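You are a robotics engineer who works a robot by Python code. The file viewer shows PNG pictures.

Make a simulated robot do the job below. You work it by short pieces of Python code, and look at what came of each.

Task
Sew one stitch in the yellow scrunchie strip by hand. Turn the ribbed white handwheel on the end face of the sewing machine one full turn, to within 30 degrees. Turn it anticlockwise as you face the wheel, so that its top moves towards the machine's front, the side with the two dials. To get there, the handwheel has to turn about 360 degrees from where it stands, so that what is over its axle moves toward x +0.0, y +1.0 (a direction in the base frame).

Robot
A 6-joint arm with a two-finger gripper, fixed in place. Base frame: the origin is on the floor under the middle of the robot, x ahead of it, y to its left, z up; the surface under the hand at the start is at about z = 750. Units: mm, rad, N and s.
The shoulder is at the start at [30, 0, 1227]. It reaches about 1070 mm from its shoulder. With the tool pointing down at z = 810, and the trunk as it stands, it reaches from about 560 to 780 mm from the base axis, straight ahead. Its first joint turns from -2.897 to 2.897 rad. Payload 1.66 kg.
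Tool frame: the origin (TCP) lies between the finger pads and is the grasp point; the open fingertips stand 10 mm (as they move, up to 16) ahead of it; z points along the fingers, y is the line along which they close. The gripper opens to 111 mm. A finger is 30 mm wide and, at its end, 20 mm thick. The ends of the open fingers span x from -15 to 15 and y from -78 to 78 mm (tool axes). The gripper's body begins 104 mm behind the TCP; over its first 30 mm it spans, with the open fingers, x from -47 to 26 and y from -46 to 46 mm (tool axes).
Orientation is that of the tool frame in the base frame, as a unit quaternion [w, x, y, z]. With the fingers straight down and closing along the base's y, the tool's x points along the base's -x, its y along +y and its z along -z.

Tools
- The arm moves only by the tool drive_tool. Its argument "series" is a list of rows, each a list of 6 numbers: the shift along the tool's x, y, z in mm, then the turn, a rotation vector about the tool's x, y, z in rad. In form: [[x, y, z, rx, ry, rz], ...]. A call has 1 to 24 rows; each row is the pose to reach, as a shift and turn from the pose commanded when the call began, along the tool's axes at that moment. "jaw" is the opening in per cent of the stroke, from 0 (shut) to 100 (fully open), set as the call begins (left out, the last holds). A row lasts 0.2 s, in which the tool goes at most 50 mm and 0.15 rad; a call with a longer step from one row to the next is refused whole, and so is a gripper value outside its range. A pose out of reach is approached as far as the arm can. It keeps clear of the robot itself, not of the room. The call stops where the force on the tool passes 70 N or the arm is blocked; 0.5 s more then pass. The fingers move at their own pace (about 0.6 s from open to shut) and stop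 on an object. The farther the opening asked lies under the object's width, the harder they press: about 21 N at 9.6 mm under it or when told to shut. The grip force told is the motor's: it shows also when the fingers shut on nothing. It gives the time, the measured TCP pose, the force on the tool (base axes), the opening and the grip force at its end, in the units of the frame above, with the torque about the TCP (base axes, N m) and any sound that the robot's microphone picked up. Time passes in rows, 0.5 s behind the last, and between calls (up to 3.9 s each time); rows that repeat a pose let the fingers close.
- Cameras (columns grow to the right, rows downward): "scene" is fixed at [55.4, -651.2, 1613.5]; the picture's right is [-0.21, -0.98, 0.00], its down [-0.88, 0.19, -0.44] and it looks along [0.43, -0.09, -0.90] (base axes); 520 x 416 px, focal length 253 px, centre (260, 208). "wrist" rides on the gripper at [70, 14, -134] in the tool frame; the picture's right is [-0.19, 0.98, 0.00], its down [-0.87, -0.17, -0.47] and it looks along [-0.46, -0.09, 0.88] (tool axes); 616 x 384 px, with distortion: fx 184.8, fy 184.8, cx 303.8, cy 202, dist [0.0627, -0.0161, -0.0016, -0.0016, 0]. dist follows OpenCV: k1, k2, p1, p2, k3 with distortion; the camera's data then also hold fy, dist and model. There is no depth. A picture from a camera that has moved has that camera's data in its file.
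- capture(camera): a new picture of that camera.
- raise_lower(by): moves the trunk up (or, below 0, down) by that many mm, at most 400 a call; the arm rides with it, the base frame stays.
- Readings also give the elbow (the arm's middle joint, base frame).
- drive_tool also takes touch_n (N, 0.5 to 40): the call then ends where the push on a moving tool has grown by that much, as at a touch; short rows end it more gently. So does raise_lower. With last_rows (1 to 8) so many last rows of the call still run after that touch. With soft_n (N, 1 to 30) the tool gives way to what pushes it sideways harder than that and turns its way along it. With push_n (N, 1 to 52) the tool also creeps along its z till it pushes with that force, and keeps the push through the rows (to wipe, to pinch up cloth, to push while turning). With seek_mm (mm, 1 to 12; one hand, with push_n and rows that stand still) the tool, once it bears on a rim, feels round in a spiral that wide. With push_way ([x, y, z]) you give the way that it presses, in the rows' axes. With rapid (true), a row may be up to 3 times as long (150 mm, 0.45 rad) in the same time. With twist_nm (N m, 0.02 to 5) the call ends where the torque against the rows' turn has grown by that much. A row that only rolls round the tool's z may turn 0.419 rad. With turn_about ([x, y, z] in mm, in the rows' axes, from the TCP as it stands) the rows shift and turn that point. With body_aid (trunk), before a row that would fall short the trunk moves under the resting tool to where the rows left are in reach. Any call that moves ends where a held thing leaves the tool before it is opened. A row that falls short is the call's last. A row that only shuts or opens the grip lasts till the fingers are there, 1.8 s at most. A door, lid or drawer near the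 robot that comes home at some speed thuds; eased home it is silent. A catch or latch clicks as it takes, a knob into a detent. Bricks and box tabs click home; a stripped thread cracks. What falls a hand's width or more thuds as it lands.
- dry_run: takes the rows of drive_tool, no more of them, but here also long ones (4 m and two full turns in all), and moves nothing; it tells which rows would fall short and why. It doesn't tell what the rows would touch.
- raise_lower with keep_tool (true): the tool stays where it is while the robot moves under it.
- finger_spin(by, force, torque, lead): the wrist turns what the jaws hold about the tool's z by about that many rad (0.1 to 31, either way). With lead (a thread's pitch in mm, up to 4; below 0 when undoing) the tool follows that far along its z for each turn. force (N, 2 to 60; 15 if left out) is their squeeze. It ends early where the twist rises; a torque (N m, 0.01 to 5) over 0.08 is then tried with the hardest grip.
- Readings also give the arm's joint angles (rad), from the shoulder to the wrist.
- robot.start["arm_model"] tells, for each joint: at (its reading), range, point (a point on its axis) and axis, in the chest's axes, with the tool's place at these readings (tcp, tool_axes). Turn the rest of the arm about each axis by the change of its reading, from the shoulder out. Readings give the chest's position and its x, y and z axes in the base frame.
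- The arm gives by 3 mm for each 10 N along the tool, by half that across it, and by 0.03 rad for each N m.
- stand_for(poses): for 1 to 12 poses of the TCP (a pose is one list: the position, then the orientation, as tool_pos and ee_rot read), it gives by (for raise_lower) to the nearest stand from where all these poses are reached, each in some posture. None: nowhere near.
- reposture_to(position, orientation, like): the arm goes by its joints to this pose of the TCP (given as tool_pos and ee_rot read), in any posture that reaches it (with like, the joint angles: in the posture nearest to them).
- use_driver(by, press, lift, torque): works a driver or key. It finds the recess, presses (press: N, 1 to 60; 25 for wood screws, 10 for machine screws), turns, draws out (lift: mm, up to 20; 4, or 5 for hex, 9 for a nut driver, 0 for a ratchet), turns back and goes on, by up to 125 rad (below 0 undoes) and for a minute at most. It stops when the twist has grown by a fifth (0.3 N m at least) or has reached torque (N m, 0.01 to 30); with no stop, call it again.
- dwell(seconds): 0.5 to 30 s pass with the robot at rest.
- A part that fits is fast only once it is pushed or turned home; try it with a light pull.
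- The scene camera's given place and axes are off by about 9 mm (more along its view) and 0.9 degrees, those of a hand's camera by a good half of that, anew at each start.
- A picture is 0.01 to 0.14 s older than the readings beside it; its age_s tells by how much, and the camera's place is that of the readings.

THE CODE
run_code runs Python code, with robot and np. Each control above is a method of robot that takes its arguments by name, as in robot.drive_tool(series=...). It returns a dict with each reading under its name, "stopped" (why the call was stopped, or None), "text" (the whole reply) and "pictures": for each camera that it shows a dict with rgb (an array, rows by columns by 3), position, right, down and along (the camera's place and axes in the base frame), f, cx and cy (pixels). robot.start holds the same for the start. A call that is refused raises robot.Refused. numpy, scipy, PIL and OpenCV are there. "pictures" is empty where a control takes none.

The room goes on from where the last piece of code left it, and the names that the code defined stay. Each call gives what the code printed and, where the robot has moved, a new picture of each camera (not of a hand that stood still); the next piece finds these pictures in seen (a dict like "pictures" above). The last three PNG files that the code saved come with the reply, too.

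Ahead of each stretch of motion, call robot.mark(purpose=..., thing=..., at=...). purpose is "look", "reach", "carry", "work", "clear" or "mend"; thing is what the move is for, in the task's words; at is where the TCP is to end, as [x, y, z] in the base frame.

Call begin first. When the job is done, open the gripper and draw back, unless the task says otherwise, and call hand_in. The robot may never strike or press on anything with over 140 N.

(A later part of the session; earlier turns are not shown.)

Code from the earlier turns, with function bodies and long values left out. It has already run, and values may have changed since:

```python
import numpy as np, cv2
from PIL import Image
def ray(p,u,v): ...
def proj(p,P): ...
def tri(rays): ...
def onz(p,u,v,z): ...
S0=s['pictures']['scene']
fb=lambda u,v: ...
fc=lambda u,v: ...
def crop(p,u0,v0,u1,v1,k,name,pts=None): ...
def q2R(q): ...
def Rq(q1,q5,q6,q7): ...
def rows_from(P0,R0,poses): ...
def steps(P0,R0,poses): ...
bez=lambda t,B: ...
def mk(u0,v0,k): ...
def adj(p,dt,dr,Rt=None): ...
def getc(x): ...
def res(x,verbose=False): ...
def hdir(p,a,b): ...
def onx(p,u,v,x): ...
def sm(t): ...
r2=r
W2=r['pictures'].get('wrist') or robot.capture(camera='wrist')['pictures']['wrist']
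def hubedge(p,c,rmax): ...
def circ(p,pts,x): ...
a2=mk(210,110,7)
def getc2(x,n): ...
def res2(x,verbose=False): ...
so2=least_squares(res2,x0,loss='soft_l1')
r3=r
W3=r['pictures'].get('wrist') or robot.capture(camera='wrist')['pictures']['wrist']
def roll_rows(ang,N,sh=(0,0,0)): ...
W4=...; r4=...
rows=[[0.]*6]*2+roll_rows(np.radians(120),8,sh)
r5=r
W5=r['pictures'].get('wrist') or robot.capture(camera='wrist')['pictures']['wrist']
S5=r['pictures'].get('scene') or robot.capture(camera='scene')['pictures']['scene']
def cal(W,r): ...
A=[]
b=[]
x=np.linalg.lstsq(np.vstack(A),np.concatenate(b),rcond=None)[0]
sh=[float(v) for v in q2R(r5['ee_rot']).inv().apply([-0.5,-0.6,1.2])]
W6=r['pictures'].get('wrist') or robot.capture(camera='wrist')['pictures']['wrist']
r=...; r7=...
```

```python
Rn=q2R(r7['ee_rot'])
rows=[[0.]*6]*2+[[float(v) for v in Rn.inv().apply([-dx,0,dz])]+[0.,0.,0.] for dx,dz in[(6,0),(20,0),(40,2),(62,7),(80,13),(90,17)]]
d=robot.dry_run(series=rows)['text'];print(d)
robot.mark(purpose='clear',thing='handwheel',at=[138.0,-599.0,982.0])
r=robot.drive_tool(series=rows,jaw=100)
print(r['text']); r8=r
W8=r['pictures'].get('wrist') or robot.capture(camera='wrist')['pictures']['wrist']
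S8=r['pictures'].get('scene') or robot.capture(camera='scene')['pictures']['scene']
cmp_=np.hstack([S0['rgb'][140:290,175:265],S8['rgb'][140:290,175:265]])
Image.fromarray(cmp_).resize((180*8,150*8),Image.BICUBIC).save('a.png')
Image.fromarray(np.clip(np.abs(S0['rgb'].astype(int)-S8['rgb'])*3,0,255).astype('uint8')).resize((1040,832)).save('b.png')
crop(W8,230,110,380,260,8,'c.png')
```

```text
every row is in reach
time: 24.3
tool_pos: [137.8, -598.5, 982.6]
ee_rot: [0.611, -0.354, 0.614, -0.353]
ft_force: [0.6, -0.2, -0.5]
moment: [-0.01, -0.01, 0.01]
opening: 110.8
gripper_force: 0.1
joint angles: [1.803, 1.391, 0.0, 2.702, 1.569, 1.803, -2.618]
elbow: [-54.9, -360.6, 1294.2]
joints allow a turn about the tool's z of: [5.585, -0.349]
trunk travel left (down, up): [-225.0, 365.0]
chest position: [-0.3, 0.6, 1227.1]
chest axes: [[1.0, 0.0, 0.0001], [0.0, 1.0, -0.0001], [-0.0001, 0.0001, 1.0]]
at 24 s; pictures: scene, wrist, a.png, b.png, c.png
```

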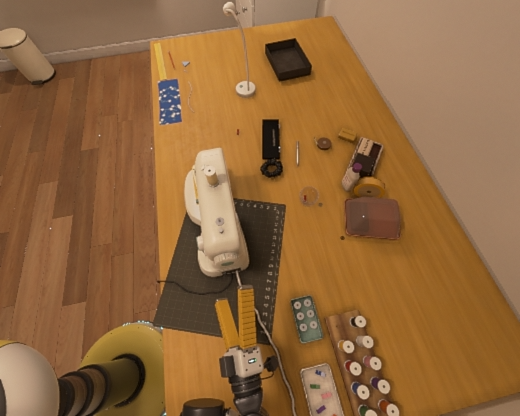

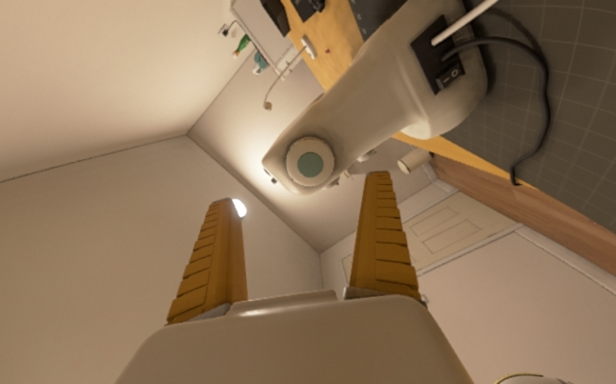

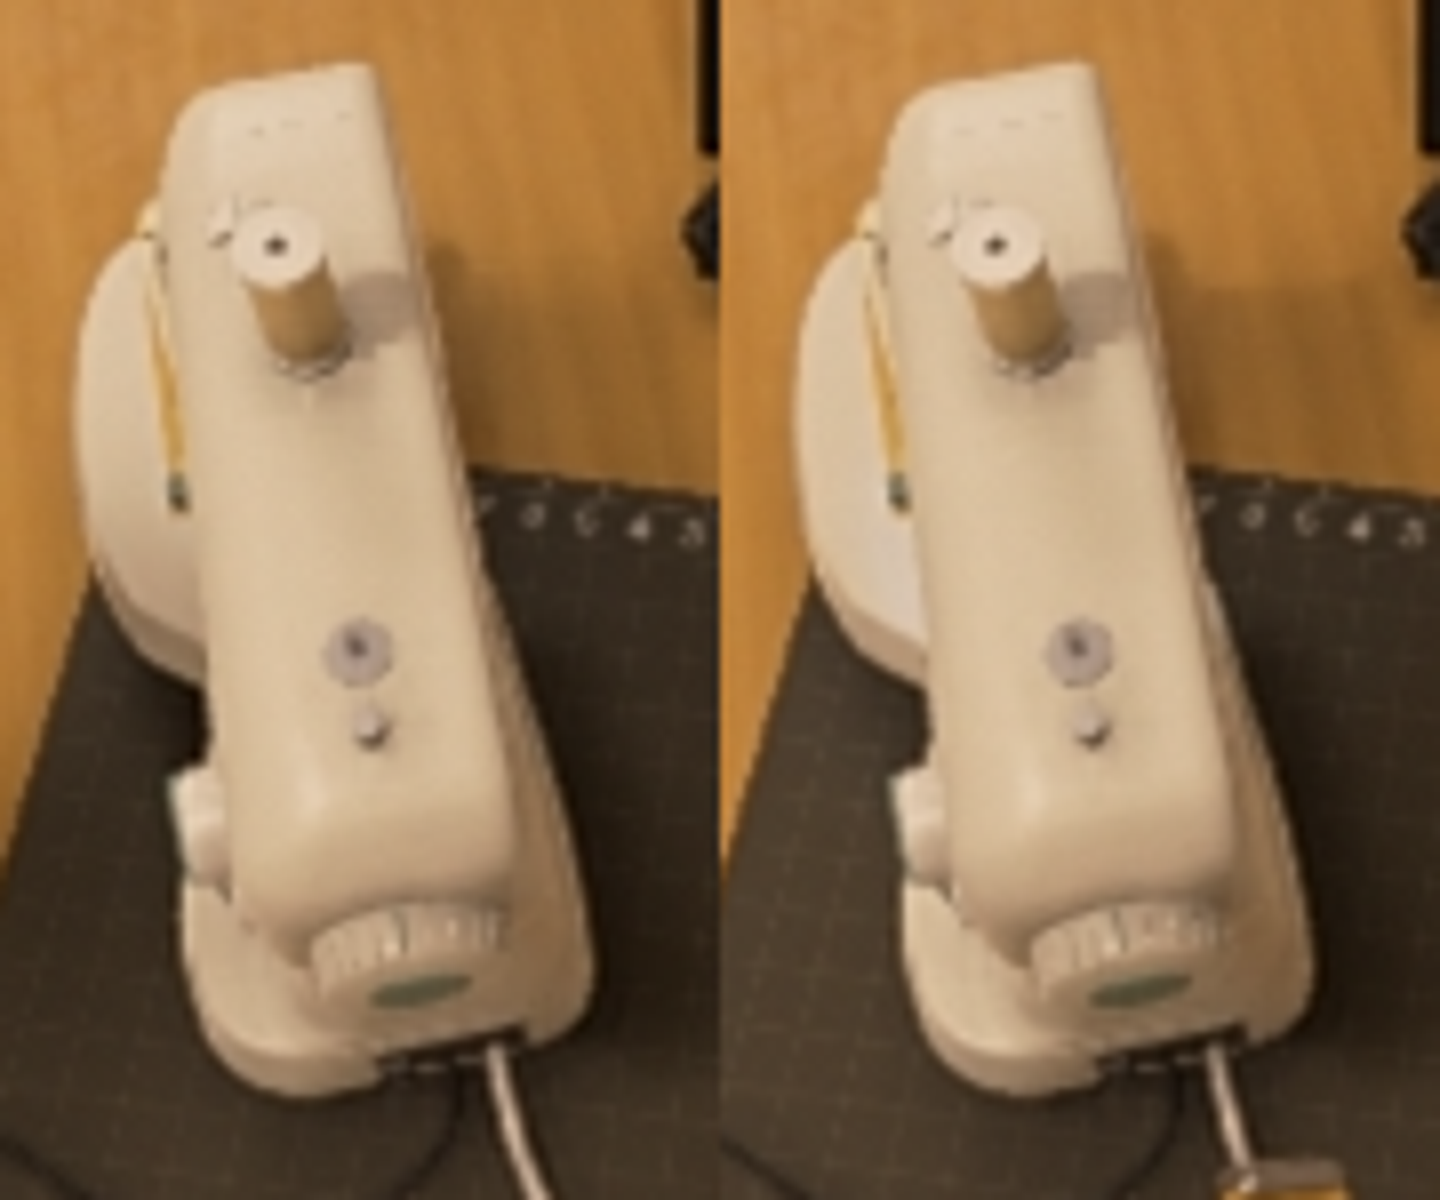

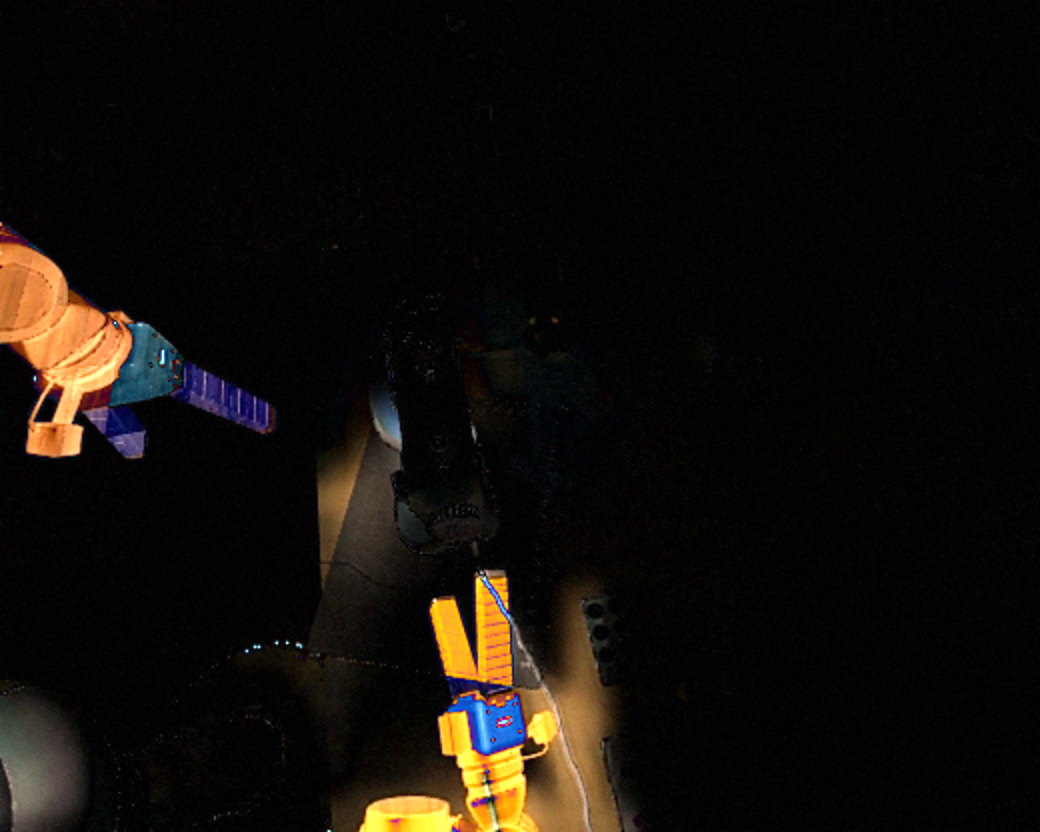

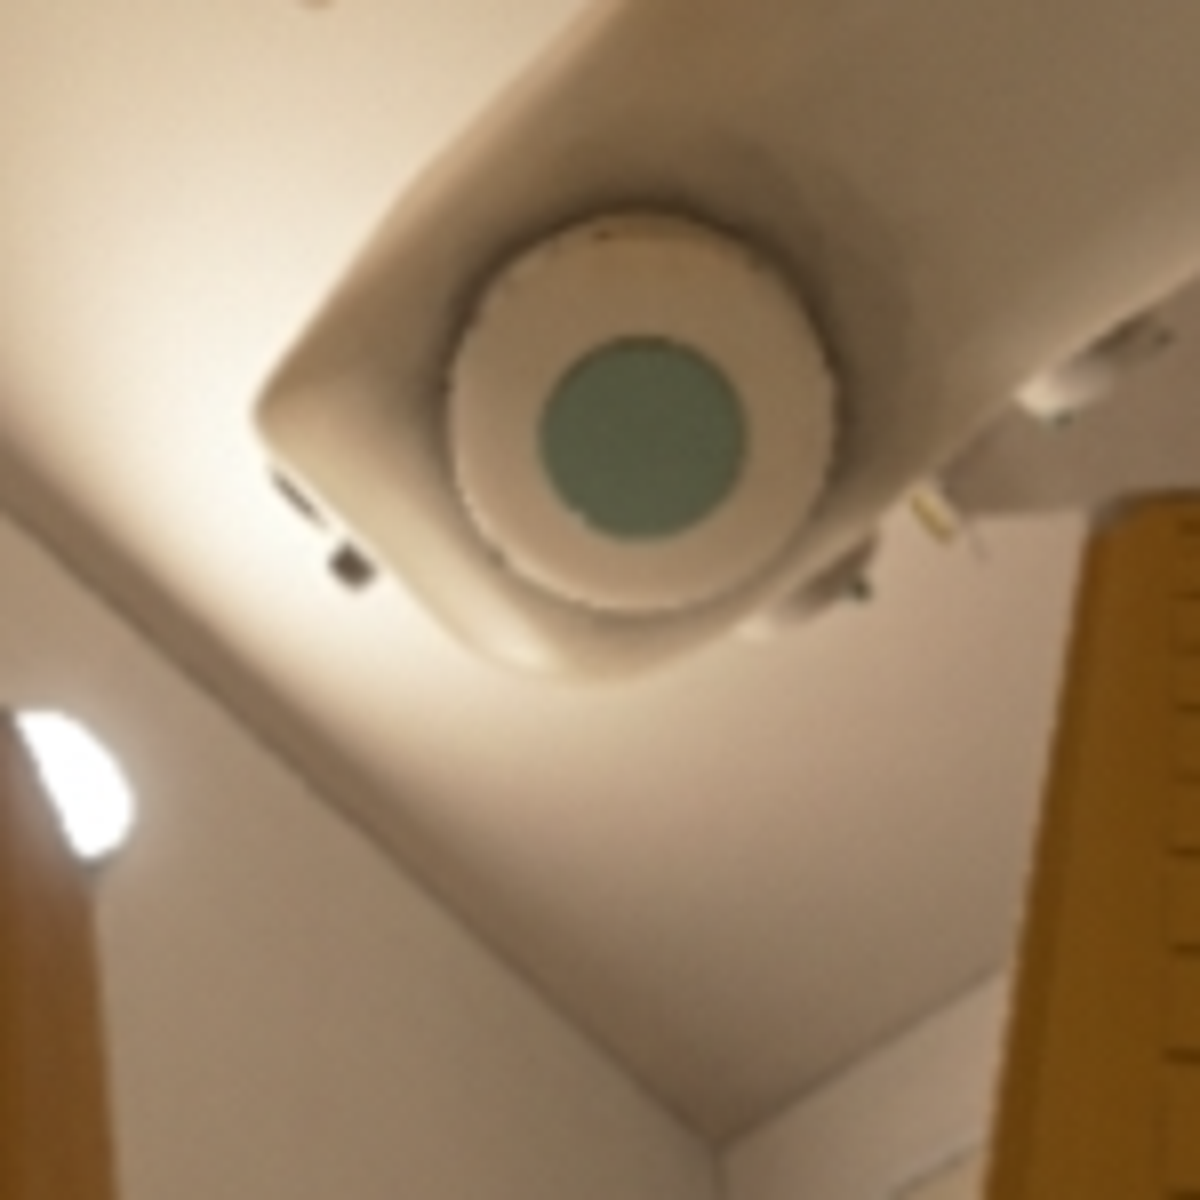

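Request:
hand_in()

```text
Handed in.
```

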